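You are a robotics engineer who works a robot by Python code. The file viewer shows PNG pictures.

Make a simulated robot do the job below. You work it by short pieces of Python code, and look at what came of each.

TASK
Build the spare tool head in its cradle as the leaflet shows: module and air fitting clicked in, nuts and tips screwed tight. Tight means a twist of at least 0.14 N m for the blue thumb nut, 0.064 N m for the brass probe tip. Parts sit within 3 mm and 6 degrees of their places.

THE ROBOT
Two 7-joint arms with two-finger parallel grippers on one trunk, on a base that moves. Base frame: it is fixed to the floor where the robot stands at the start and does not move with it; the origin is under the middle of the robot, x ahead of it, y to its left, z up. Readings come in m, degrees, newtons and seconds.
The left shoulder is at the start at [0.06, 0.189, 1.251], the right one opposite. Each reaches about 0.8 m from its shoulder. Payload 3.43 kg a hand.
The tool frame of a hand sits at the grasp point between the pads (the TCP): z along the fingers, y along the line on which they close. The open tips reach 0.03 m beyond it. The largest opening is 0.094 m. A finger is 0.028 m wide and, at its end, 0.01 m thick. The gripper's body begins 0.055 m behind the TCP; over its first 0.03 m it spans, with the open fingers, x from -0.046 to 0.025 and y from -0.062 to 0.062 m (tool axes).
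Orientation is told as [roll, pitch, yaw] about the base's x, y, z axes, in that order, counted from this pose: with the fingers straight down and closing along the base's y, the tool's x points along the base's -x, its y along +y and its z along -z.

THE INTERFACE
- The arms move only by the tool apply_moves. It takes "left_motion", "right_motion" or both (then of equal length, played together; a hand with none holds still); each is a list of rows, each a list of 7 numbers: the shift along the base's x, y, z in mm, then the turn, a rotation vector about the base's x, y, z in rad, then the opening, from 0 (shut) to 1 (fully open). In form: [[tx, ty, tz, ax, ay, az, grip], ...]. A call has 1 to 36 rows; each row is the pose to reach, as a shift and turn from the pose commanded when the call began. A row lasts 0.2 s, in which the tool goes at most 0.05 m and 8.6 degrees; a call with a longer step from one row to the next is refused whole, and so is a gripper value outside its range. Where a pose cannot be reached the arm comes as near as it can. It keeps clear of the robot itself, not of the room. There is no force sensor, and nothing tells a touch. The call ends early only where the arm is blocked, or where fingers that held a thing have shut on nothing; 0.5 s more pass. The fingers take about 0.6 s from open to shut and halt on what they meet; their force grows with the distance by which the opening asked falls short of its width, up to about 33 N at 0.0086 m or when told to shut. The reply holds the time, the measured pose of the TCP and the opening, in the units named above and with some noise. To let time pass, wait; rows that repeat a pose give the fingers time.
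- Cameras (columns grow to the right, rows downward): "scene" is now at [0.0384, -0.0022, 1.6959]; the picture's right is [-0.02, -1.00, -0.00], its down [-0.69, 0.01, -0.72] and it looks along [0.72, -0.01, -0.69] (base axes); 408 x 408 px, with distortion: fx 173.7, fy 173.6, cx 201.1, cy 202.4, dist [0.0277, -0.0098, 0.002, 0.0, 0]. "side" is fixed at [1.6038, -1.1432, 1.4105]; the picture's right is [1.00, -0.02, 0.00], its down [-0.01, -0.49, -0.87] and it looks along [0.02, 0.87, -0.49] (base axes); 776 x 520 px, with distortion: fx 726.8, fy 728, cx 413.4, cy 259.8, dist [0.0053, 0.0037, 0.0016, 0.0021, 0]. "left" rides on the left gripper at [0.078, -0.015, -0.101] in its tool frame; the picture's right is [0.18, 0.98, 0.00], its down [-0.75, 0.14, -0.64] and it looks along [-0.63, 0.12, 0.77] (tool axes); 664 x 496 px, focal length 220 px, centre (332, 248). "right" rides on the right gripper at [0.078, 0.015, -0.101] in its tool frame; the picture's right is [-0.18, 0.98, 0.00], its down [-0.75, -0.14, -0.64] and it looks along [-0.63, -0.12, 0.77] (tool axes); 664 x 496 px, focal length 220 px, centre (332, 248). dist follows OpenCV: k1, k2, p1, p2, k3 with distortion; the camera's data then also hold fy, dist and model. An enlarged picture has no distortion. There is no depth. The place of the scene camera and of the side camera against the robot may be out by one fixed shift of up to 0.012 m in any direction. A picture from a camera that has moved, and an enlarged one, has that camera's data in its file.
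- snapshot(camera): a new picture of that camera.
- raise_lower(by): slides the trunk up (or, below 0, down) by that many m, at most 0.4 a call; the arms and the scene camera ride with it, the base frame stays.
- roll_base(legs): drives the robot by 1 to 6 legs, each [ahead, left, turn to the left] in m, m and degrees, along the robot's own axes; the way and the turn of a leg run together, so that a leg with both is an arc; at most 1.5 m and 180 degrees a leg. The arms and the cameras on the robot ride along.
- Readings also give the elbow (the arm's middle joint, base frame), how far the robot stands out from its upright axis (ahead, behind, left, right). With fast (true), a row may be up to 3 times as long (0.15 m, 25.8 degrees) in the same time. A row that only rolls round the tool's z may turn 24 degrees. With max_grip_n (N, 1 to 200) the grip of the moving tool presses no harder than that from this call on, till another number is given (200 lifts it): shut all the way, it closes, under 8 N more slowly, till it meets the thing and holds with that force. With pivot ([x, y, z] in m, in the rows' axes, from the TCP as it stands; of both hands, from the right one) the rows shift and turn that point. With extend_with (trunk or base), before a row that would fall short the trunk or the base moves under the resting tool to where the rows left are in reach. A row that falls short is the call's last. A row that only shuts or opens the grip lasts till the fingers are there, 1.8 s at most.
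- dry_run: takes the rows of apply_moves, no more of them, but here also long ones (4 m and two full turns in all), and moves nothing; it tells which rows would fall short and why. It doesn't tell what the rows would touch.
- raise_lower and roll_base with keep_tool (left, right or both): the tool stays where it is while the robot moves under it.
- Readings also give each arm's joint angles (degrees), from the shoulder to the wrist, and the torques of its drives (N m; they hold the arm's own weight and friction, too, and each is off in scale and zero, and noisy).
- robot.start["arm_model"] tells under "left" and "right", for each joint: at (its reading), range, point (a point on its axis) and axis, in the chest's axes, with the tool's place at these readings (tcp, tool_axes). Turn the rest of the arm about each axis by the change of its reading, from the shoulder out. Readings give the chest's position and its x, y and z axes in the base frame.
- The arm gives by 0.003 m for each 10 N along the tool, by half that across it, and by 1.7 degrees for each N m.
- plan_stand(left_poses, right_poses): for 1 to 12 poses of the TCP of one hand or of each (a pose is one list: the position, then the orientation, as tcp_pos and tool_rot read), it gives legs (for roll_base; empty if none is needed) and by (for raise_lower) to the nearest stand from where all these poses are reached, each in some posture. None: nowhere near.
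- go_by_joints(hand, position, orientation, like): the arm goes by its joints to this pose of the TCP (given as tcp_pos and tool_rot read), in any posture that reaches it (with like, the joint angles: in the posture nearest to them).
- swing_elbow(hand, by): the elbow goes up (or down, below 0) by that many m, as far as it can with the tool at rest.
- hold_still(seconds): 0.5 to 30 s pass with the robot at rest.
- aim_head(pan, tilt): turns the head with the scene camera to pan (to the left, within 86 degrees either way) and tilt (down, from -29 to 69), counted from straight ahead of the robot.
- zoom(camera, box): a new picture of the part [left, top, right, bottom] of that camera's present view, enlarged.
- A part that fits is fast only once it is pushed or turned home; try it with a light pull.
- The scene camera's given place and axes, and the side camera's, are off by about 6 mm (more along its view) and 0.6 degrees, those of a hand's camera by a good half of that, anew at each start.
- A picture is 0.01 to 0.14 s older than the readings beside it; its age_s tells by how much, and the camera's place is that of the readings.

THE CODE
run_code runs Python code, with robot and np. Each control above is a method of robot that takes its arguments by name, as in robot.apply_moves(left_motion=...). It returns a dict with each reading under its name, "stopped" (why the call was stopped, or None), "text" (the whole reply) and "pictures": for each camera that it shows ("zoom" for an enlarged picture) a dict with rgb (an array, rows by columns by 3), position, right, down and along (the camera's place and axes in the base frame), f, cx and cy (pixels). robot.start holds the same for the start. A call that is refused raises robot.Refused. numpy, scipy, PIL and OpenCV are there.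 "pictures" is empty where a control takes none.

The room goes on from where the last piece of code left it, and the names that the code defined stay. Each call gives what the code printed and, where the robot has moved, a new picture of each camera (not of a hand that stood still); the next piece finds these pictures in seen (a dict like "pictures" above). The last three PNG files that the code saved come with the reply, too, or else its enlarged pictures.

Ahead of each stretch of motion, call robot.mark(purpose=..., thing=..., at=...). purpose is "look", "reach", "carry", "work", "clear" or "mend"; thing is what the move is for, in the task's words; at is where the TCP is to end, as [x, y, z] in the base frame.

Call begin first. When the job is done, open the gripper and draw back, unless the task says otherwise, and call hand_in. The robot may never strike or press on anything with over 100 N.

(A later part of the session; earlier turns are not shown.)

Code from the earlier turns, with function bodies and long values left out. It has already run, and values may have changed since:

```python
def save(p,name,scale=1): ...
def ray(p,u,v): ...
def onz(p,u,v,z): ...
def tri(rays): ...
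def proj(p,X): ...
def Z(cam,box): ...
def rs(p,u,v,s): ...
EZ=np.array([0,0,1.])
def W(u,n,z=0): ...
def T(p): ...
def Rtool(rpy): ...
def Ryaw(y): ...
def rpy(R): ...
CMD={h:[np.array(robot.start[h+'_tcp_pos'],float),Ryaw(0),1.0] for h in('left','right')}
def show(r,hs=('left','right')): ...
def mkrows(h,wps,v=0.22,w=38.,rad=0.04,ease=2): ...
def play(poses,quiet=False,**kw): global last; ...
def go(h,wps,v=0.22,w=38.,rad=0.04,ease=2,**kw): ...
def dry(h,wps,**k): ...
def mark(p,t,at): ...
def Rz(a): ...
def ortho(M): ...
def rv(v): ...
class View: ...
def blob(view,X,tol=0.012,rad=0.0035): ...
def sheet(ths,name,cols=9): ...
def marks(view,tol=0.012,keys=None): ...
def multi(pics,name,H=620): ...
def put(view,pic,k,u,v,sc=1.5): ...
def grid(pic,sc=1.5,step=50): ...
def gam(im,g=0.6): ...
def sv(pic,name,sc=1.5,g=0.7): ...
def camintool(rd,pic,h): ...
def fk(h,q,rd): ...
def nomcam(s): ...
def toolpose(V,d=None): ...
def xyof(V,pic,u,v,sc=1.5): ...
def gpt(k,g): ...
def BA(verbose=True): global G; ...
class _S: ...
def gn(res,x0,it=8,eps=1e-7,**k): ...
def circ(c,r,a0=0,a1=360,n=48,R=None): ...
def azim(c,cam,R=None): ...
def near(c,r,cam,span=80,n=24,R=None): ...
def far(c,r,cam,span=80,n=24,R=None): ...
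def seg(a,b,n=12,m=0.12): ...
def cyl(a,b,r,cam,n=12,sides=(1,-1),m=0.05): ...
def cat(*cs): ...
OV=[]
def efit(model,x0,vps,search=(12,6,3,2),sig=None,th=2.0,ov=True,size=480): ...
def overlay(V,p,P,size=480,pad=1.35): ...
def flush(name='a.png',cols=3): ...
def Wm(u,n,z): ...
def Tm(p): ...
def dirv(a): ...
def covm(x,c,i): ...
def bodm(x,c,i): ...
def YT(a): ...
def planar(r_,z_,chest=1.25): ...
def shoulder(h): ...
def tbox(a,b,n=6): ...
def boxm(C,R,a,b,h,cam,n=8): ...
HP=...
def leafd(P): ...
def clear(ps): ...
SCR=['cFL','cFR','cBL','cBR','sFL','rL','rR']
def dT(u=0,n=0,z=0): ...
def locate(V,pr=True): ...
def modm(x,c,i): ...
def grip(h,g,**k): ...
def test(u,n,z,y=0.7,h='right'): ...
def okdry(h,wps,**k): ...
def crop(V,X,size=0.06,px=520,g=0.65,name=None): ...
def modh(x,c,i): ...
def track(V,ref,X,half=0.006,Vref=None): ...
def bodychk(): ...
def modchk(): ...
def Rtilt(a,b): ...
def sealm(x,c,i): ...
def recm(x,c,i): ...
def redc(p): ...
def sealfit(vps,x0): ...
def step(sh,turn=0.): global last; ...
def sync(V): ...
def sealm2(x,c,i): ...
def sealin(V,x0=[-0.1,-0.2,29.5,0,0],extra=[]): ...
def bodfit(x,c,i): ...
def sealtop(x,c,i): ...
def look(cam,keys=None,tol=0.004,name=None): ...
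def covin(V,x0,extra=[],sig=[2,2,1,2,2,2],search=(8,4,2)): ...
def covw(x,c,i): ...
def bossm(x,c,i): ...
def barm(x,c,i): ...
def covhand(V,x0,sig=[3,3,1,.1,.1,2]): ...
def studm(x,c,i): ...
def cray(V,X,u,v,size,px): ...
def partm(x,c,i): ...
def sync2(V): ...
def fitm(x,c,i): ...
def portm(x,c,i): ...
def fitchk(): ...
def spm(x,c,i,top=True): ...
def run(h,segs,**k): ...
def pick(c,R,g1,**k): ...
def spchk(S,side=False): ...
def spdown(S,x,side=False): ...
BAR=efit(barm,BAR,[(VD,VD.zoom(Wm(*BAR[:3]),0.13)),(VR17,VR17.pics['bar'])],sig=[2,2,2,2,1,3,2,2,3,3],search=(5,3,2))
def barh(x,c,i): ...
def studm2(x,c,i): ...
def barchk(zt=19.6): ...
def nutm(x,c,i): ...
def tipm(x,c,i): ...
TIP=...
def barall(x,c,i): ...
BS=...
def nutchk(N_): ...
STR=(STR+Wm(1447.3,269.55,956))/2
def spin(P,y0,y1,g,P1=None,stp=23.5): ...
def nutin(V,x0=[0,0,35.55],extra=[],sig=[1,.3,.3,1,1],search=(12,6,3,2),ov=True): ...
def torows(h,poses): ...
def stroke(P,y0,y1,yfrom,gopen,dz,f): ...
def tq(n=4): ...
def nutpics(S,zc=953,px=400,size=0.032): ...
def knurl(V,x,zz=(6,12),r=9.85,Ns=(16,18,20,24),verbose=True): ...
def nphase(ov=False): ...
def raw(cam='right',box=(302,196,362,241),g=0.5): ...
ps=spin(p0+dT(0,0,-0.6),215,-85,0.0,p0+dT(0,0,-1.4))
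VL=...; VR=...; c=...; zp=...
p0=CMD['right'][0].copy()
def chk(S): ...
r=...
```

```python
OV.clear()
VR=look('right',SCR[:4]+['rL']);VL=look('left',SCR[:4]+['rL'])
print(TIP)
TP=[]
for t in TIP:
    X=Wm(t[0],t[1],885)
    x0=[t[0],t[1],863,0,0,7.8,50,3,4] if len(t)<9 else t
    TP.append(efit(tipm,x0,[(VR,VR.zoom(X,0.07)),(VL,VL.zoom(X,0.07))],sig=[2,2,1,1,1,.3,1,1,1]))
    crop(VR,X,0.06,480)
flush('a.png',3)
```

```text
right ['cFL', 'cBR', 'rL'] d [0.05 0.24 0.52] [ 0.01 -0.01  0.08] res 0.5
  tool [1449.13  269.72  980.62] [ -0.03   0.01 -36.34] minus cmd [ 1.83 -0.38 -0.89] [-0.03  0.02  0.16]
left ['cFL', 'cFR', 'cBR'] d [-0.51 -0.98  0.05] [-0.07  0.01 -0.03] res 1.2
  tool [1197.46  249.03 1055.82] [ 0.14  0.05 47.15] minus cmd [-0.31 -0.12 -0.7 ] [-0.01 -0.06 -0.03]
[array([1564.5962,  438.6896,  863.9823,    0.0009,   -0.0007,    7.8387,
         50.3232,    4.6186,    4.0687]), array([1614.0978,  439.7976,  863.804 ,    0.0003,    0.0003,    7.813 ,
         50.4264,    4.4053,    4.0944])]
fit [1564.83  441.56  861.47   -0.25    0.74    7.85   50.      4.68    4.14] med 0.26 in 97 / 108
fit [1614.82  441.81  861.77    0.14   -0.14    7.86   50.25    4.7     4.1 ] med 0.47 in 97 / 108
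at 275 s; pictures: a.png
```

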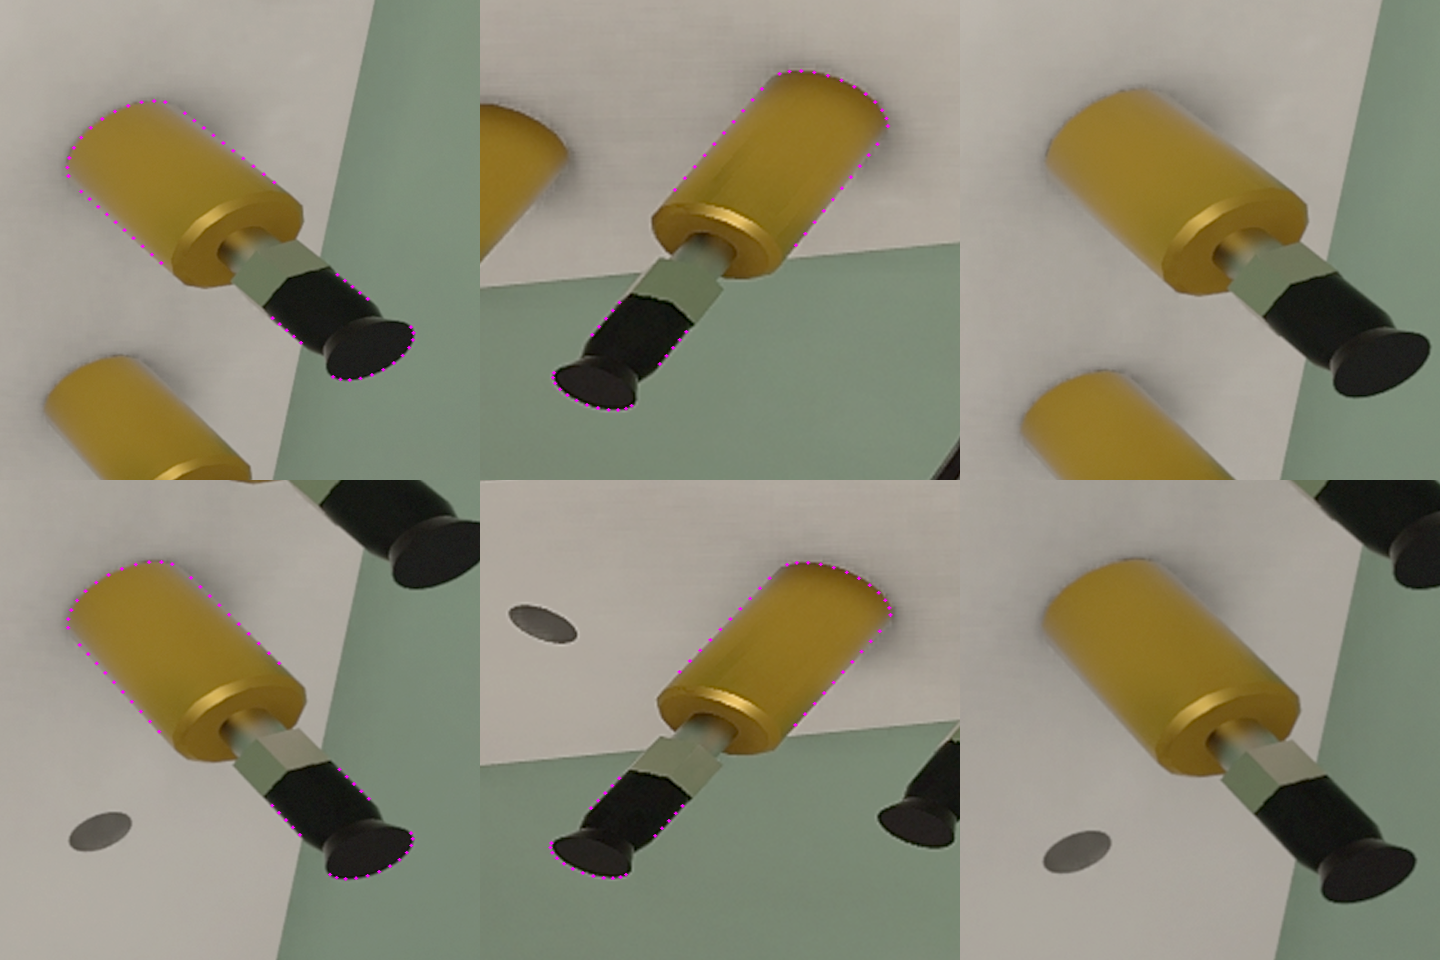

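```python
OV.clear()
def tipm2(x,c,i):
    C=Wm(*x[:3]);R=Rtilt(x[3],x[4]);P=lambda z:C+R[:,2]*z/1e3
    return cat(near(P(0.4),x[5]/1e3,c,70,12,R),cyl(P(1),P(22),x[5]/1e3,c,10),far(P(x[6]),x[7]/1e3,c,85,12,R),cyl(P(x[6]-12),P(x[6]-6),x[8]/1e3,c,5),near(P(x[9]),x[5]/1e3,c,60,10,R))
TP2=[]
for t in TP:
    X=Wm(t[0],t[1],885)
    TP2.append(efit(tipm2,[*t[:3],0,0,*t[5:],24.3],[(VR,VR.zoom(X,0.07)),(VL,VL.zoom(X,0.07))],sig=[2,2,1,.3,.3,.3,1,1,1,2],search=(8,5,3,2)))
flush('b.png',2)
p0=CMD['right'][0].copy();G=Wm(1564.0,441.2,905.8)
keep=list(CMD['right']);CMD['right'][2]=0.31
wps=[(p0+dT(0,0,42),YT(-98),0.33),(G+dT(0,0,72),YT(57),0.33),(G,YT(60),0.33)]
ps=mkrows('right',wps,v=0.17,w=95.,rad=0.025,ease=2);ps_slow=mkrows('right',wps,v=0.17,rad=0.025,ease=2);CMD['right']=keep
print(len(ps),len(ps_slow),robot.dry_run(right_motion=torows('right',ps))['text']);print([np.round(Tm(p[0])) for p in ps])
```

```text
fit [1565.01  441.65  861.41    0.08    0.21    7.88   50.21    4.71    4.13
   25.04] med 0.23 in 113 / 128
fit [1615.22  442.1   861.34    0.08    0.09    7.88   50.27    4.72    4.1
   25.1 ] med 0.27 in 116 / 128
14 26 every row is in reach
[array([1447.,  270.,  992.]), array([1448.,  271., 1013.]), array([1458.,  286., 1019.]), array([1472.,  306., 1014.]), array([1485.,  326., 1009.]), array([1499.,  345., 1003.]), array([1512.,  365.,  998.]), array([1526.,  385.,  993.]), array([1539.,  405.,  988.]), array([1552.,  424.,  982.]), array([1562.,  438.,  969.]), array([1564.,  441.,  938.]), array([1564.,  441.,  916.]), array([1564.,  441.,  906.])]
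at 275 s; pictures: scene, side, b.png
```

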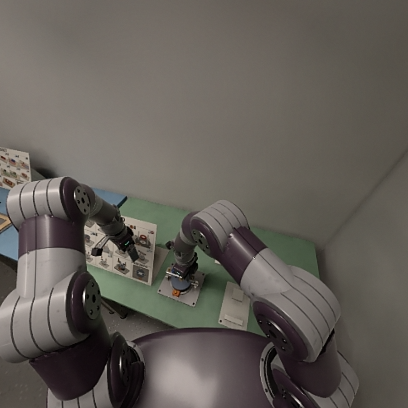

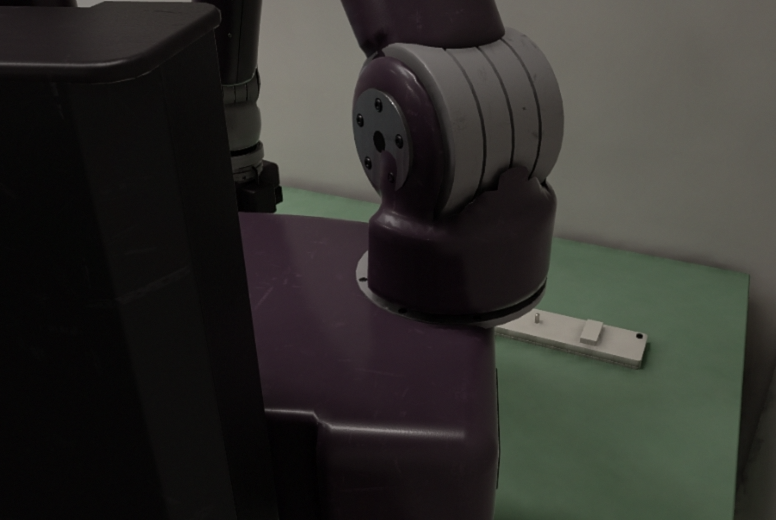

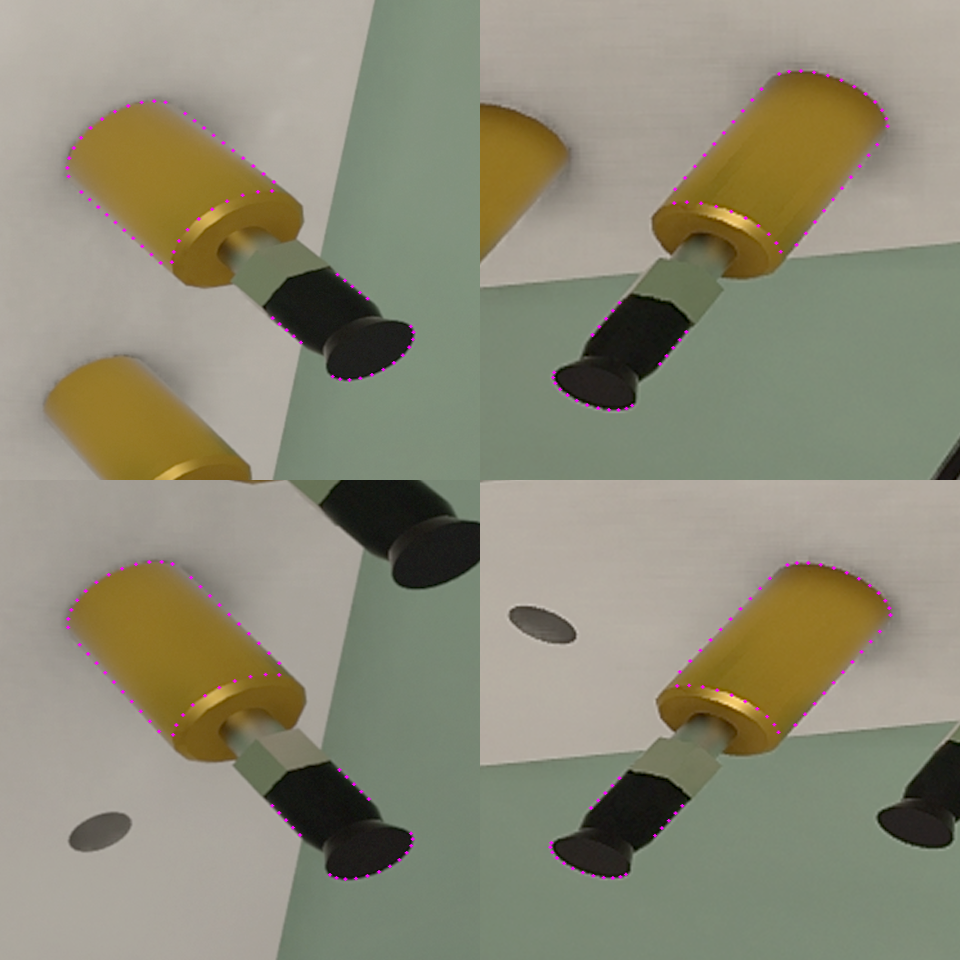

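```python
mark('clear','blue thumb nut on right stud',p0)
play({'right':[(p0,YT(-101),0.31)]},quiet=True)
G=Wm(1564.2,441.4,906.5)
mark('reach','first brass probe tip',G)
wps=[(p0+dT(0,0,42),YT(-98),0.33),(G+dT(0,0,72),YT(57),0.33),(G,YT(60),0.33)]
try: go('right',wps,v=0.16,w=85.,rad=0.025,ease=2)
except robot.Refused as e:
    print('refused',e);go('right',wps,v=0.16,rad=0.025,ease=2)
def tipfit(x0,VR,VL,sig=[2,2,.7,.7,.7],ov=True,search=(14,8,4,2)):
    X=Wm(*x0[:3])+EZ*0.024;p,R=toolpose(VR)
    x=efit(tipm2,[*x0[:5],7.88,50.22,4.71,4.12,25.06],[(V,V.zoom(X,0.065)) for V in (VR,VL) if V is not None],sig=[*sig,.01,.01,.01,.01,.01],search=search,ov=ov)
    c=R.T@(Wm(*x[:3])-p)*1e3;a=R.T@Rtilt(x[3],x[4])[:,2];print('tip shoulder in tool',np.round(c,2),'axis',np.round(np.degrees(a[:2]),2));return x,c,R
VR=look('right',SCR[:4]+['rL']);VL=look('left',SCR[:4]+['rL'])
x,c,R=tipfit(TP2[0],VR,VL)
crop(VL,Wm(1417,269,925),0.17,480);flush()
```

```text
refused row 3 steps farther than a row can; nothing moved
t 281.3 stopped None base [1.4503, -0.7477, 84.4] chest [1.4489, -0.7465, 1.2508]
right [ 1.6021 -0.2745  0.9054] [0.0, 0.0, 124.6] w 0.0298 err mm [ 0.2  0.5 -1.1] 
   q [-11.0, 50.3, 31.8, 72.2, 0.0, 25.5, -29.3] tq [0.43, -11.99, -10.13, -1.22, -0.17, -0.03, 0.04]
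right ['cBL', 'cBR'] d [ 0.08 -0.09 -0.07] [-0.   -0.01  0.  ] res 0.1
  tool [1564.45  442.65  903.63] [  0.03   0.07 124.66] minus cmd [ 0.25  1.25 -2.87] [-0.06 -0.05  0.16]
left ['cFL', 'cFR', 'cBR'] d [0.09 0.06 0.34] [ 0.02 -0.05  0.01] res 0.4
  tool [1197.86  248.87 1055.53] [ 0.12 -0.04 47.17] minus cmd [ 0.09 -0.28 -0.99] [ 0.07 -0.1  -0.  ]
fit [1563.47  440.9   862.71    0.18    0.15    7.88   50.22    4.71    4.12
   25.06] med 0.32 in 73 / 128
tip shoulder in tool [-0.03  1.98 40.92] axis [0.29 0.11]
at 281 s; pictures: scene, right, side, a.png
```

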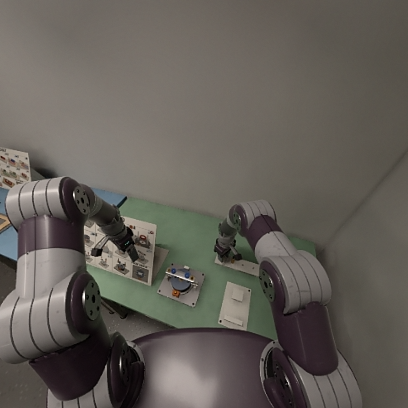

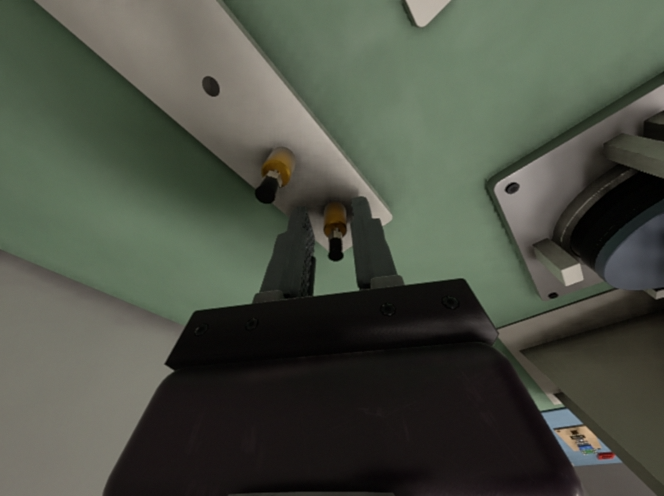

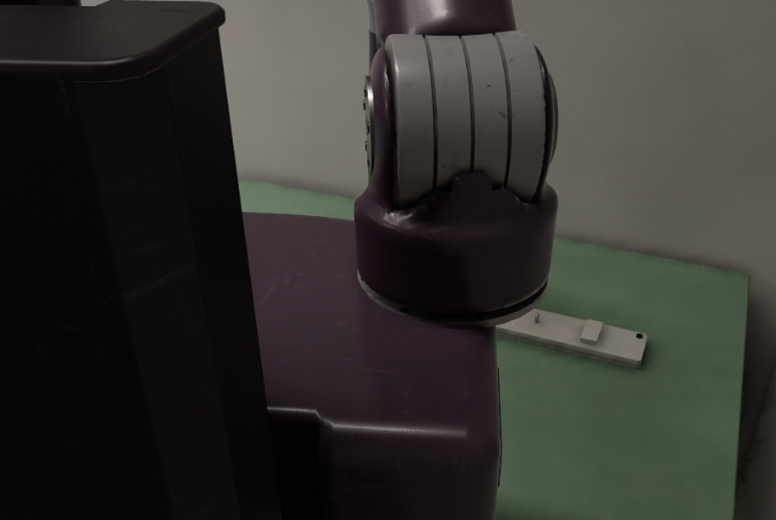

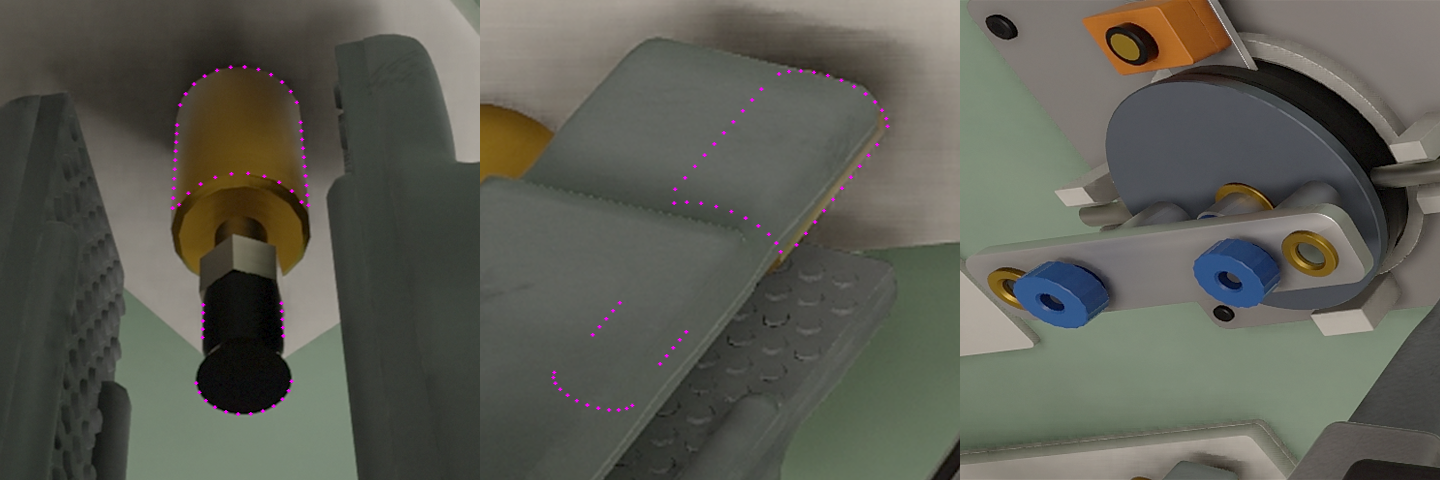

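```python
x,c,R=tipfit([*x[:3],0,0],VR,None,sig=[3,3,3,.3,.3],ov=False)
print(BS)
for S0 in ([1385.4,269.4,944.6],[1447.7,270.2,944.6]):
    efit(nutm,[*S0,0,0,4.05,14,9.97,3.32],[(VL,VL.zoom(Wm(S0[0],S0[1],953),0.04))],sig=[2,2,.05,.5,.5,.01,.01,.01,.01],search=(20,12,6,3,2))
flush()
```

```text
fit [1563.22  441.06  862.18    0.02   -0.02    7.88   50.22    4.71    4.12
   25.06] med 0.28 in 54 / 64
tip shoulder in tool [-0.32  1.96 41.45] axis [0.06 0.05]
[1417.2273  269.0911  945.0384    0.752  1416.6547  269.4089    0.8068]
fit [1384.94  269.33  944.59   -0.12    0.2     4.05   14.      9.97    3.32] med 0.51 in 58 / 64
fit [1446.94  269.92  944.6    -0.17   -0.15    4.05   14.      9.97    3.32] med 0.46 in 52 / 64
at 281 s; pictures: a.png
```

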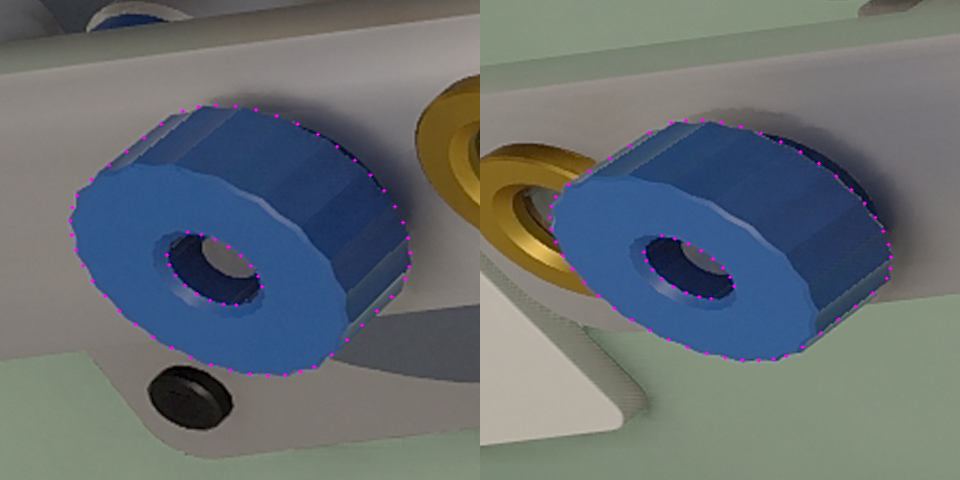

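```python
print(BAR)
def bushm(x,c,i):
    C=Wm(*x[:3])
    return cat(far(C+EZ*BAR[7]/1e3,x[3]/1e3,c,85,16),near(C,x[3]/1e3,c,75,16))
def bushfit(x0,Vs,sig=[2,2,.05,.2]):
    return efit(bushm,[*x0[:3],BAR[6]],[(V,V.zoom(Wm(*x0[:3]),0.035)) for V in Vs],sig=sig,search=(20,12,6,3,2))
BL=bushfit([1364.0,268.6,944.8],[VL])
p0=CMD['right'][0].copy();P1=p0+R@np.array([c[0]*0.8,c[1]*0.9,0])/1e3+EZ*0.0030
mark('reach','first brass probe tip',P1)
play({'right':[(P1,YT(60),0.24),(P1,YT(60),0.0)]},max_grip_n=18)
VR=look('right',SCR[:4]+['rL'])
x,c,R=tipfit([*x[:3],0,0],VR,None,sig=[3,3,3,2,2]);flush()
```

```text
[1675.9631  204.3491  872.9494    0.6653    3.3934   52.4339    7.8108
    2.7144   13.0422    7.0074]
fit [1363.94  268.92  944.8     7.88] med 0.24 in 32 / 32
t 282.3 stopped None base [1.4503, -0.7477, 84.4] chest [1.4489, -0.7463, 1.2508]
right [ 1.6003 -0.2776  0.9077] [0.0, 0.2, 124.7] w 0.0149 err mm [ 0.  -1.8 -1.8] 
   q [-11.3, 49.6, 31.9, 72.7, -0.3, 25.9, -28.8] tq [0.89, -11.63, -10.86, -1.49, -0.2, 0.13, 0.05]
right ['cBL', 'cBR'] d [-0.18  0.11  0.52] [-0.    0.07  0.  ] res 0.5
  tool [1563.22  440.62  907.37] [ -0.07   0.27 124.64] minus cmd [ 0.12  0.63 -2.13] [-0.08 -0.27  0.14]
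fit [1559.87  444.92  852.13   -3.38   -5.1     7.88   50.22    4.71    4.12
   25.06] med 0.49 in 45 / 64
tip shoulder in tool [-5.31 -1.99 55.21] axis [-5.82 -0.46]
at 282 s; pictures: scene, right, side, a.png
```

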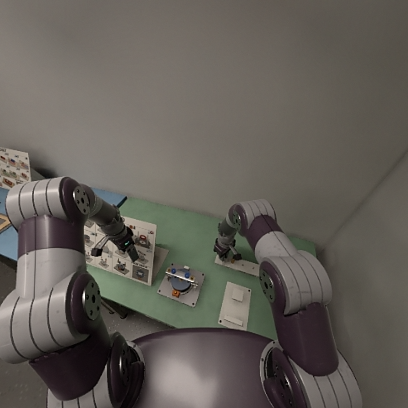

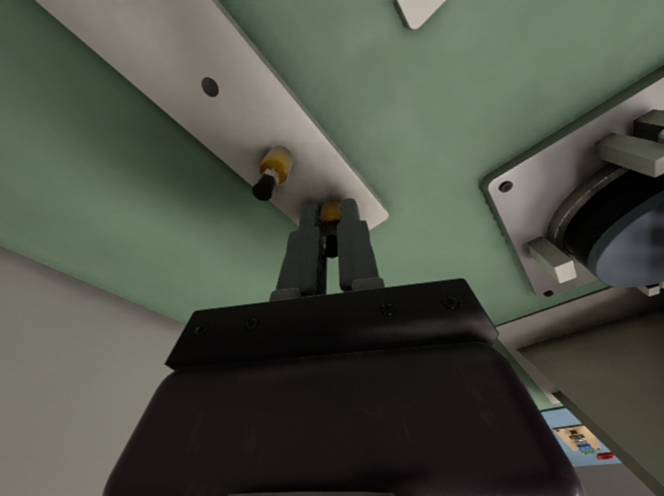

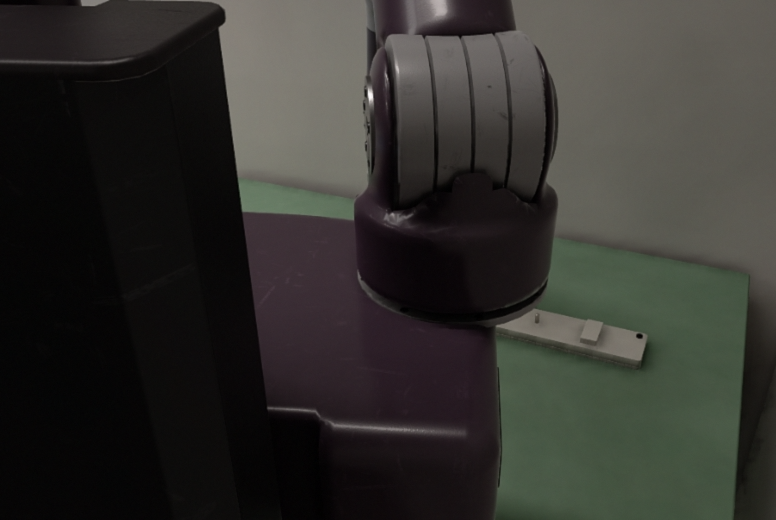

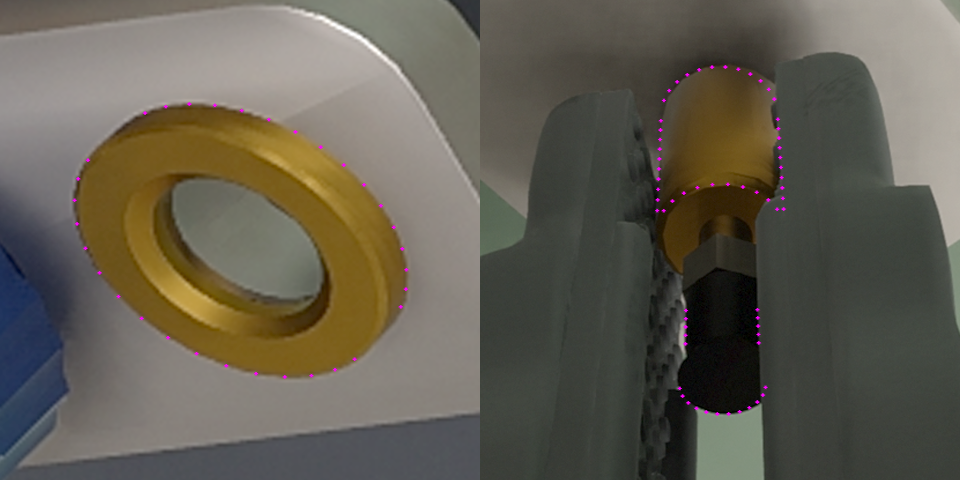

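```python
def tipin(V,c0=[0,-0.2,45.2],sig=[1.5,1.5,.3,2,2],ov=True,search=(10,6,3,2)):
    p,R=toolpose(V);F=p+R@np.array(c0[:3])/1e3;zz=T(-R[:,2]);x0=np.array([*Tm(F),*np.degrees([-zz[1],zz[0]]),7.88,50.22,4.71,4.12,25.06])
    P0=tipm2(x0,V.pose()[0],0)[0];q=(P0-p)@R*1e3;ok=q[:,1]<np.where(q[:,2]>40,5.5,np.where(q[:,2]>15,4.5,2.5))
    m=lambda x,c,i:tuple(a[ok] for a in tipm2(x,c,i))
    x=efit(m,x0,[(V,V.zoom(F+EZ*0.024,0.065))],sig=[*sig,.01,.01,.01,.01,.01],search=search,ov=ov)
    c=R.T@(Wm(*x[:3])-p)*1e3;a=R.T@Rtilt(x[3],x[4])[:,2];print('tip shoulder in tool',np.round(c,2),'axis',np.round(np.degrees(a[:2]),2));return x,c
x,c=tipin(VR);flush()
H=Wm(1363.5,269.0,1008.5);H2=H-EZ*0.017
for y0,y1 in ((175,-35),(175,-50),(180,-65)):
    ps=mkrows('right',[(CMD['right'][0]+dT(0,0,75),YT(61),0),(H+dT(0,0,25),YT(y0-2),0),(H,YT(y0),0)],v=0.2,rad=0.035)
    q=ps[::-1][::2][::-1]+spin(H2,y0,y1,0)
    print(y0,y1,len(ps),clear(q),robot.dry_run(right_motion=torows('right',q))['text'])
print([np.round(Tm(p[0])) for p in ps])
print(Tm(VL.pose()[0]))
print([(y,clear([(H2,YT(y),0)])[0]) for y in range(-90,231,10)])
```

```text
fit [1563.1   441.1   862.27   -0.03   -0.47    7.88   50.22    4.71    4.12
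   25.06] med 0.25 in 39 / 40
tip shoulder in tool [-0.56 -0.3  45.1 ] axis [-0.15  0.14]
175 -35 20 [220, 201, 187, 177, 128, 88, 62, 49, 27, 19, 20, 31, 21, 44, 59, 35, 18, 18, 21] every row is in reach
175 -50 20 [220, 201, 187, 177, 128, 88, 62, 49, 27, 19, 20, 30, 20, 40, 63, 40, 21, 20, 20, 30] every row is in reach
180 -65 20 [220, 200, 187, 173, 125, 87, 63, 48, 26, 18, 17, 27, 20, 33, 60, 47, 25, 18, 17, 26, 32] every row is in reach
[array([1563.,  440.,  923.]), array([1563.,  440.,  949.]), array([1555.,  433.,  980.]), array([1547.,  426.,  987.]), array([1535.,  416.,  991.]), array([1522.,  405.,  995.]), array([1509.,  394.,  998.]), array([1497.,  383., 1001.]), array([1484.,  372., 1004.]), array([1471.,  361., 1007.]), array([1458.,  350., 1010.]), array([1446.,  339., 1013.]), array([1433.,  328., 1016.]), array([1420.,  317., 1020.]), array([1407.,  306., 1023.]), array([1394.,  296., 1026.]), array([1382.,  285., 1029.]), array([1369.,  274., 1032.]), array([1364.,  269., 1022.]), array([1364.,  269., 1008.])]
[1190.2   170.03 1157.43]
[(-90, 34), (-80, 45), (-70, 36), (-60, 30), (-50, 30), (-40, 24), (-30, 20), (-20, 17), (-10, 19), (0, 19), (10, 17), (20, 22), (30, 31), (40, 40), (50, 50), (60, 61), (70, 58), (80, 46), (90, 34), (100, 24), (110, 19), (120, 24), (130, 30), (140, 24), (150, 20), (160, 17), (170, 19), (180, 19), (190, 17), (200, 10), (210, 2), (220, 10), (230, 3)]
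at 282 s; pictures: scene, side, a.png
```

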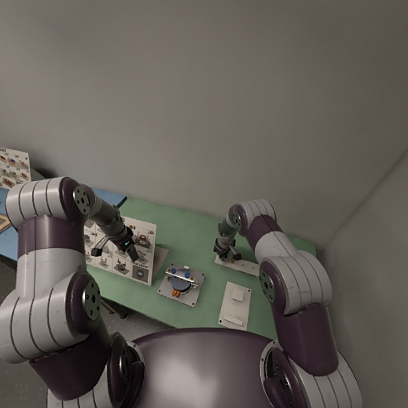

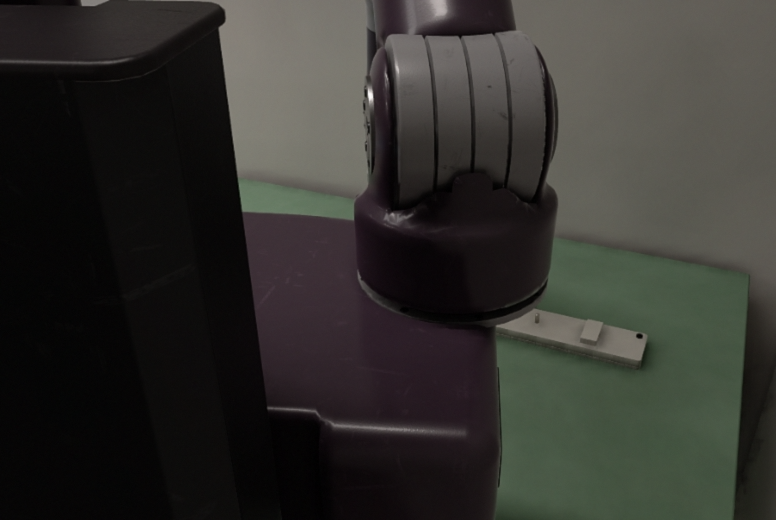

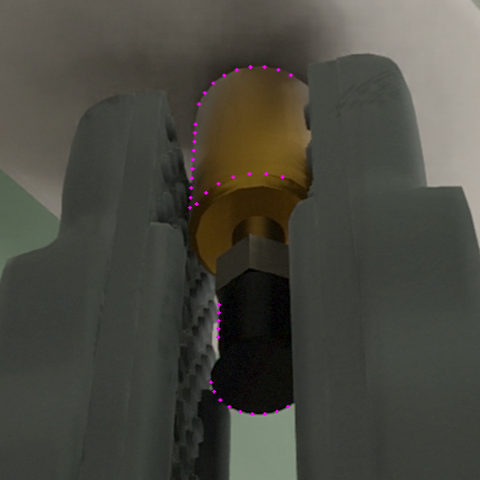

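```python
print(HP.shape,np.round(HP.min(0)*1e3),np.round(HP.max(0)*1e3))
print(np.round(HP*1e3).astype(int).tolist()[:120])
from scipy.spatial import cKDTree
pl,Rl,_=CMD['left'];HL=pl+(HP*np.array([1,-1,1]))@Rl.T;tr=cKDTree(HL)
print([(y,int(tr.query(H2+HP@YT(y).T)[0].min()*1e3)) for y in range(-70,191,10)])
print([(y,int(tr.query(Wm(1385,269,981)+HP@YT(y).T)[0].min()*1e3)) for y in range(-45,181,15)])
Vs=View('scene');crop(Vs,Wm(1230,260,1100),0.35,700);flush()
```

```text
(51, 3) [ -46.  -62. -135.] [110.  62.  30.]
[[60, -35, -88], [60, -35, -110], [60, -35, -135], [60, 0, -88], [60, 0, -110], [60, 0, -135], [60, 35, -88], [60, 35, -110], [60, 35, -135], [85, -35, -88], [85, -35, -110], [85, -35, -135], [85, 0, -88], [85, 0, -110], [85, 0, -135], [85, 35, -88], [85, 35, -110], [85, 35, -135], [110, -35, -88], [110, -35, -110], [110, -35, -135], [110, 0, -88], [110, 0, -110], [110, 0, -135], [110, 35, -88], [110, 35, -110], [110, 35, -135], [-46, -62, -55], [-46, -62, -85], [-46, -62, -110], [-46, 62, -55], [-46, 62, -85], [-46, 62, -110], [25, -62, -55], [25, -62, -85], [25, -62, -110], [25, 62, -55], [25, 62, -85], [25, 62, -110], [-14, -62, 30], [-14, -62, 0], [-14, -62, -30], [-14, 62, 30], [-14, 62, 0], [-14, 62, -30], [14, -62, 30], [14, -62, 0], [14, -62, -30], [14, 62, 30], [14, 62, 0], [14, 62, -30]]
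[(-70, 9), (-60, 12), (-50, 11), (-40, 17), (-30, 28), (-20, 28), (-10, 34), (0, 41), (10, 38), (20, 26), (30, 18), (40, 21), (50, 29), (60, 33), (70, 42), (80, 54), (90, 66), (100, 60), (110, 47), (120, 34), (130, 23), (140, 18), (150, 23), (160, 30), (170, 35), (180, 37), (190, 30)]
[(-45, 29), (-30, 52), (-15, 53), (0, 61), (15, 52), (30, 42), (45, 46), (60, 53), (75, 67), (90, 86), (105, 71), (120, 54), (135, 43), (150, 44), (165, 52), (180, 59)]
at 282 s; pictures: a.png
```

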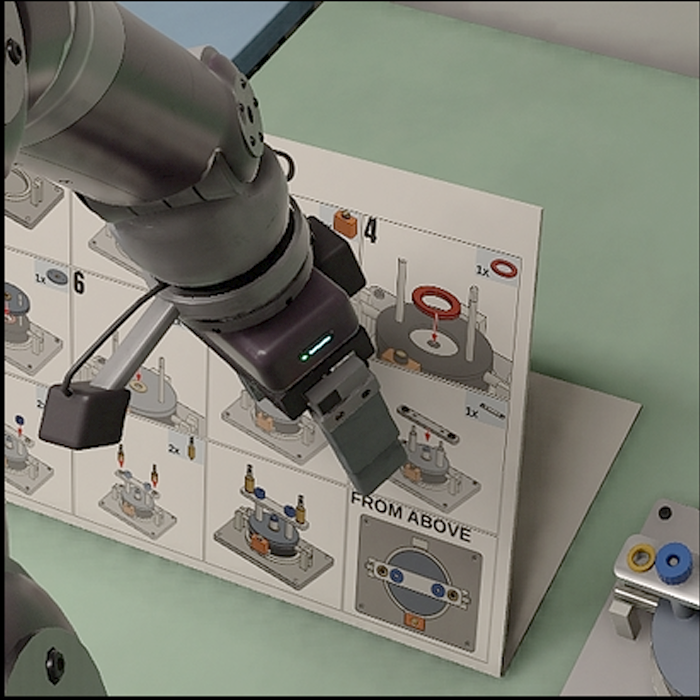

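```python
H=Wm(1363.6,269.2,1009.0)
mark('carry','first brass probe tip into left bush',H)
r=run('right',[([(CMD['right'][0]+dT(0,0,78),YT(61),0),(H+dT(2,0,25),YT(178),0),(H,YT(180),0)],dict(v=0.17,rad=0.035,ease=2))])
VL=look('left',SCR[:4]);VR=look('right',SCR[:4])
x,c=tipin(VR,c)
X=Wm(1364,269,955);crop(VL,X,0.05,480);crop(VR,X,0.05,480);flush('a.png',3)
```

```text
t 287.0 stopped None base [1.4503, -0.7477, 84.4] chest [1.4482, -0.7458, 1.2512]
right [ 1.3481 -0.3434  1.0089] [0.1, -0.4, -115.4] w 0.0149 err mm [ 1.4  0.7 -0.1] 
   q [-44.6, 41.9, 25.3, 72.6, 0.5, 40.3, -116.0] tq [0.18, -11.99, -11.79, -2.14, -0.15, -0.02, 0.04]
left ['cFL', 'cFR'] d [0.1  0.16 0.26] [ 0.02 -0.04  0.01] res 0.4
  tool [1197.51  249.1  1055.23] [ 0.1  -0.04 47.16] minus cmd [-0.26 -0.05 -1.29] [ 0.06 -0.12 -0.01]
right ['cBL', 'cBR'] d [-0.22 -0.12 -0.54] [-0.01  0.03  0.  ] res 0.6
  tool [1364.51  270.47 1007.7 ] [   0.05   -0.26 -115.45] minus cmd [ 0.91  1.27 -1.3 ] [-0.26 -0.05  0.05]
fit [1364.24  269.74  962.53   -0.01    0.08    7.88   50.22    4.71    4.12
   25.06] med 0.37 in 33 / 40
tip shoulder in tool [-0.52 -0.31 45.17] axis [-0.25  0.12]
at 287 s; pictures: scene, right, side, a.png
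```

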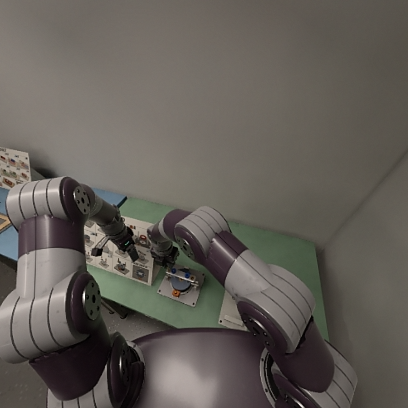

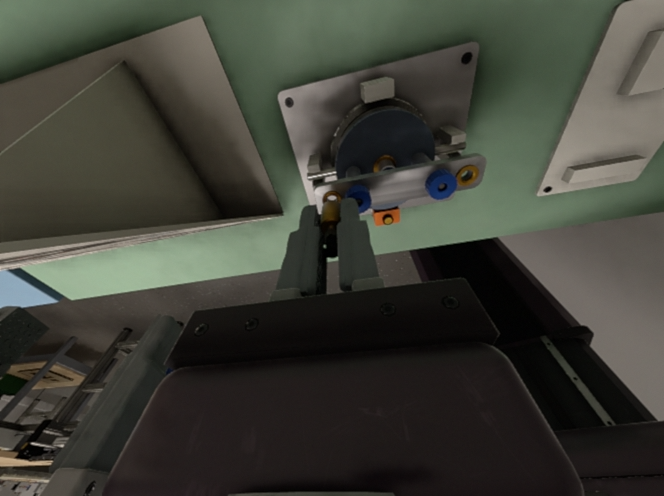

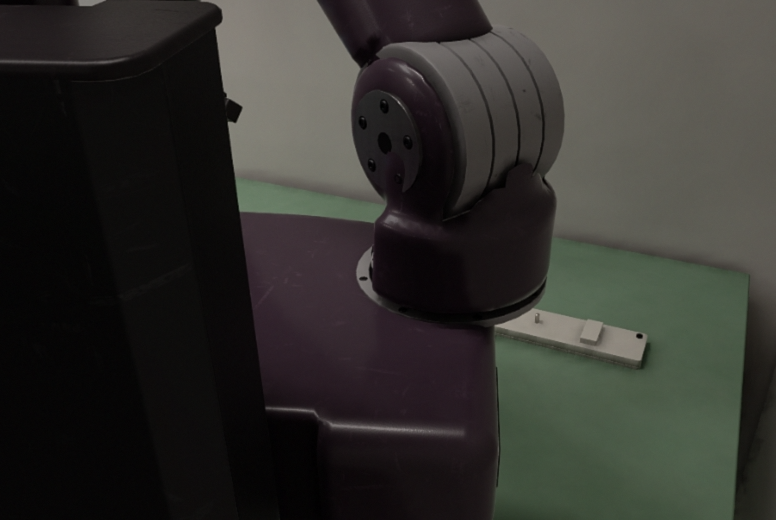

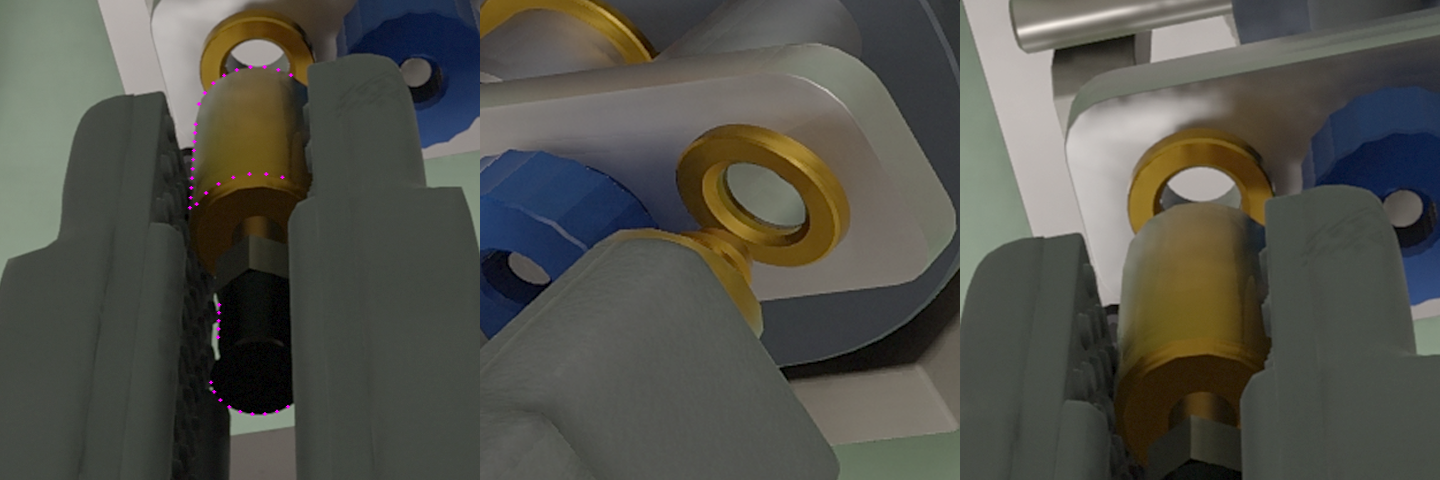

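```python
BL=bushfit(BL,[VL,VR],sig=[2,2,1,.1]);BLr=bushfit([*BL[:2],944.8],[VR],sig=[2,2,.01,.1]);OV.clear()
d=np.array(BL[:2])-x[:2];print(d)
assert np.hypot(*d)<2.5
p0=CMD['right'][0].copy();P1=p0+dT(0.8*d[0],0.8*d[1],-2.0);P2=p0+dT(0.8*d[0],0.8*d[1],-11.3)
mark('carry','first brass probe tip into left bush',P2)
r=play({'right':[(P1+(P2-P1)*s,YT(180),0) for s in (0,0.3,0.6,0.85,1)]})
VL=look('left',SCR[:4]);VR=look('right',SCR[:4])
x,c=tipin(VR,c)
X=Wm(1364,269,955);crop(VL,X,0.05,480);crop(VR,X,0.05,480);flush('a.png',3)
```

```text
fit [1363.52  268.61  945.29    7.82] med 0.27 in 42 / 64
fit [1363.51  267.34  944.8     7.89] med 0.76 in 11 / 32
[-0.7197 -1.1286]
t 288.4 stopped None base [1.4503, -0.7477, 84.4] chest [1.4481, -0.7458, 1.2512]
right [ 1.3471 -0.3443  0.9983] [0.0, -0.3, -115.5] w 0.0149 err mm [1.3 0.3 0.6] 
   q [-44.8, 42.9, 25.8, 72.1, 0.4, 39.2, -115.7] tq [0.51, -11.89, -11.84, -2.14, -0.05, 0.13, -0.02]
left ['cFL', 'cFR'] d [0.12 0.13 0.27] [ 0.02 -0.04  0.01] res 0.4
  tool [1197.39  248.97 1055.14] [ 0.08 -0.04 47.16] minus cmd [-0.38 -0.18 -1.38] [ 0.06 -0.14 -0.01]
right ['cBL', 'cBR'] d [-0.15  0.89 -0.34] [0.07 0.02 0.03] res 0.5
  tool [1364.44  268.87  997.75] [  -0.06   -0.28 -115.52] minus cmd [1.41 0.57 0.05] [-0.28  0.06 -0.02]
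fit [1364.06  268.04  952.54   -0.1     0.22    7.88   50.22    4.71    4.12
   25.06] med 0.25 in 37 / 40
tip shoulder in tool [-0.61 -0.32 45.22] axis [-0.17  0.16]
at 288 s; pictures: scene, right, side, a.png
```

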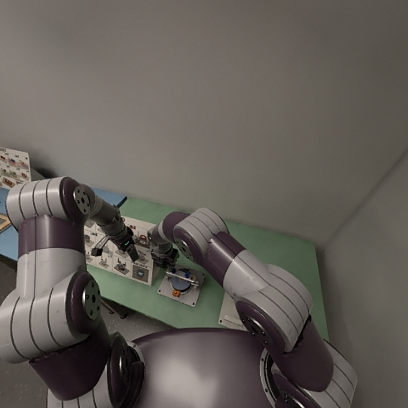

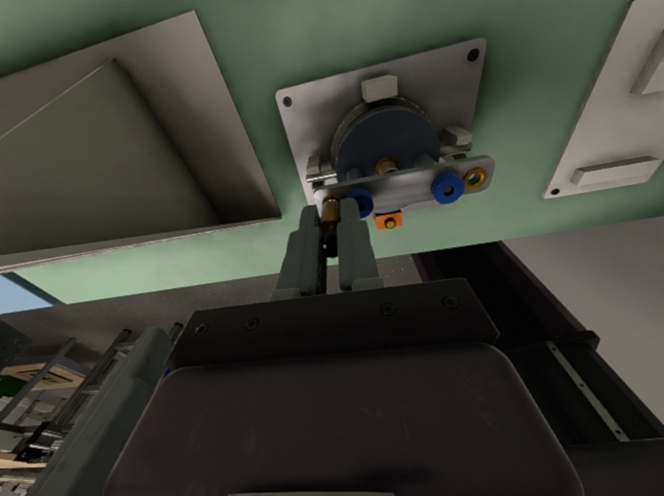

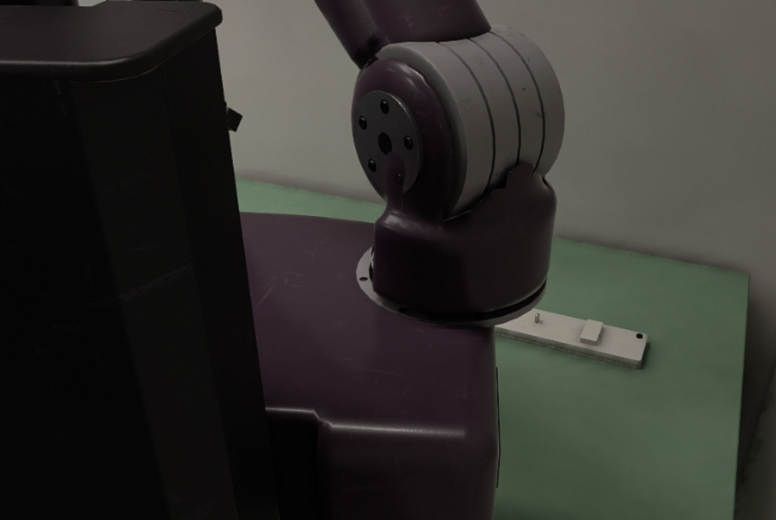

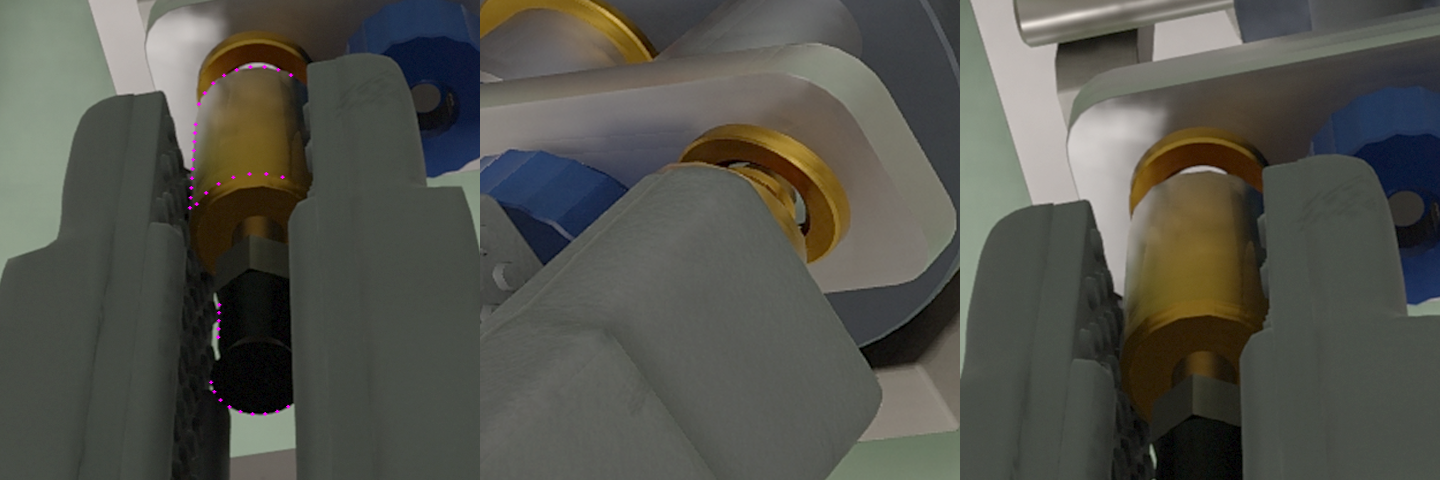

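```python
p0=CMD['right'][0].copy();P2=p0+dT(-0.1,0.2,-2.8)
mark('carry','first brass probe tip into left bush',P2)
r=play({'right':[(P2,YT(180),0)]})
VL=look('left',SCR[:4]);VR=look('right',SCR[:4])
x,c=tipin(VR,c)
X=Wm(1364,269,955);crop(VL,X,0.05,480);crop(VR,X,0.05,480);flush('a.png',3)
```

```text
t 288.9 stopped None base [1.4503, -0.7477, 84.4] chest [1.4482, -0.7461, 1.2513]
right [ 1.3467 -0.3441  0.9958] [0.1, -0.3, -115.5] w 0.0149 err mm [1.  0.3 0.9] 
   q [-44.8, 43.3, 25.8, 71.9, 0.4, 39.1, -115.7] tq [0.5, -11.0, -10.69, -1.84, -0.13, -0.19, 0.02]
left ['cFL', 'cFR'] d [0.1  0.13 0.26] [ 0.02 -0.04  0.01] res 0.4
  tool [1197.51  248.86 1055.34] [ 0.1  -0.04 47.16] minus cmd [-0.26 -0.29 -1.18] [ 0.07 -0.12 -0.01]
right ['cBL', 'cBR'] d [ 0.38  0.46 -0.41] [ 0.04 -0.03 -0.01] res 0.4
  tool [1364.11  268.7   995.86] [   0.03   -0.21 -115.48] minus cmd [1.19 0.2  0.96] [-0.21 -0.03  0.02]
fit [1363.78  268.05  950.56    0.36    0.21    7.88   50.22    4.71    4.12
   25.06] med 0.28 in 38 / 40
tip shoulder in tool [-0.48 -0.36 45.31] axis [-0.57  0.24]
at 289 s; pictures: scene, side, a.png
```

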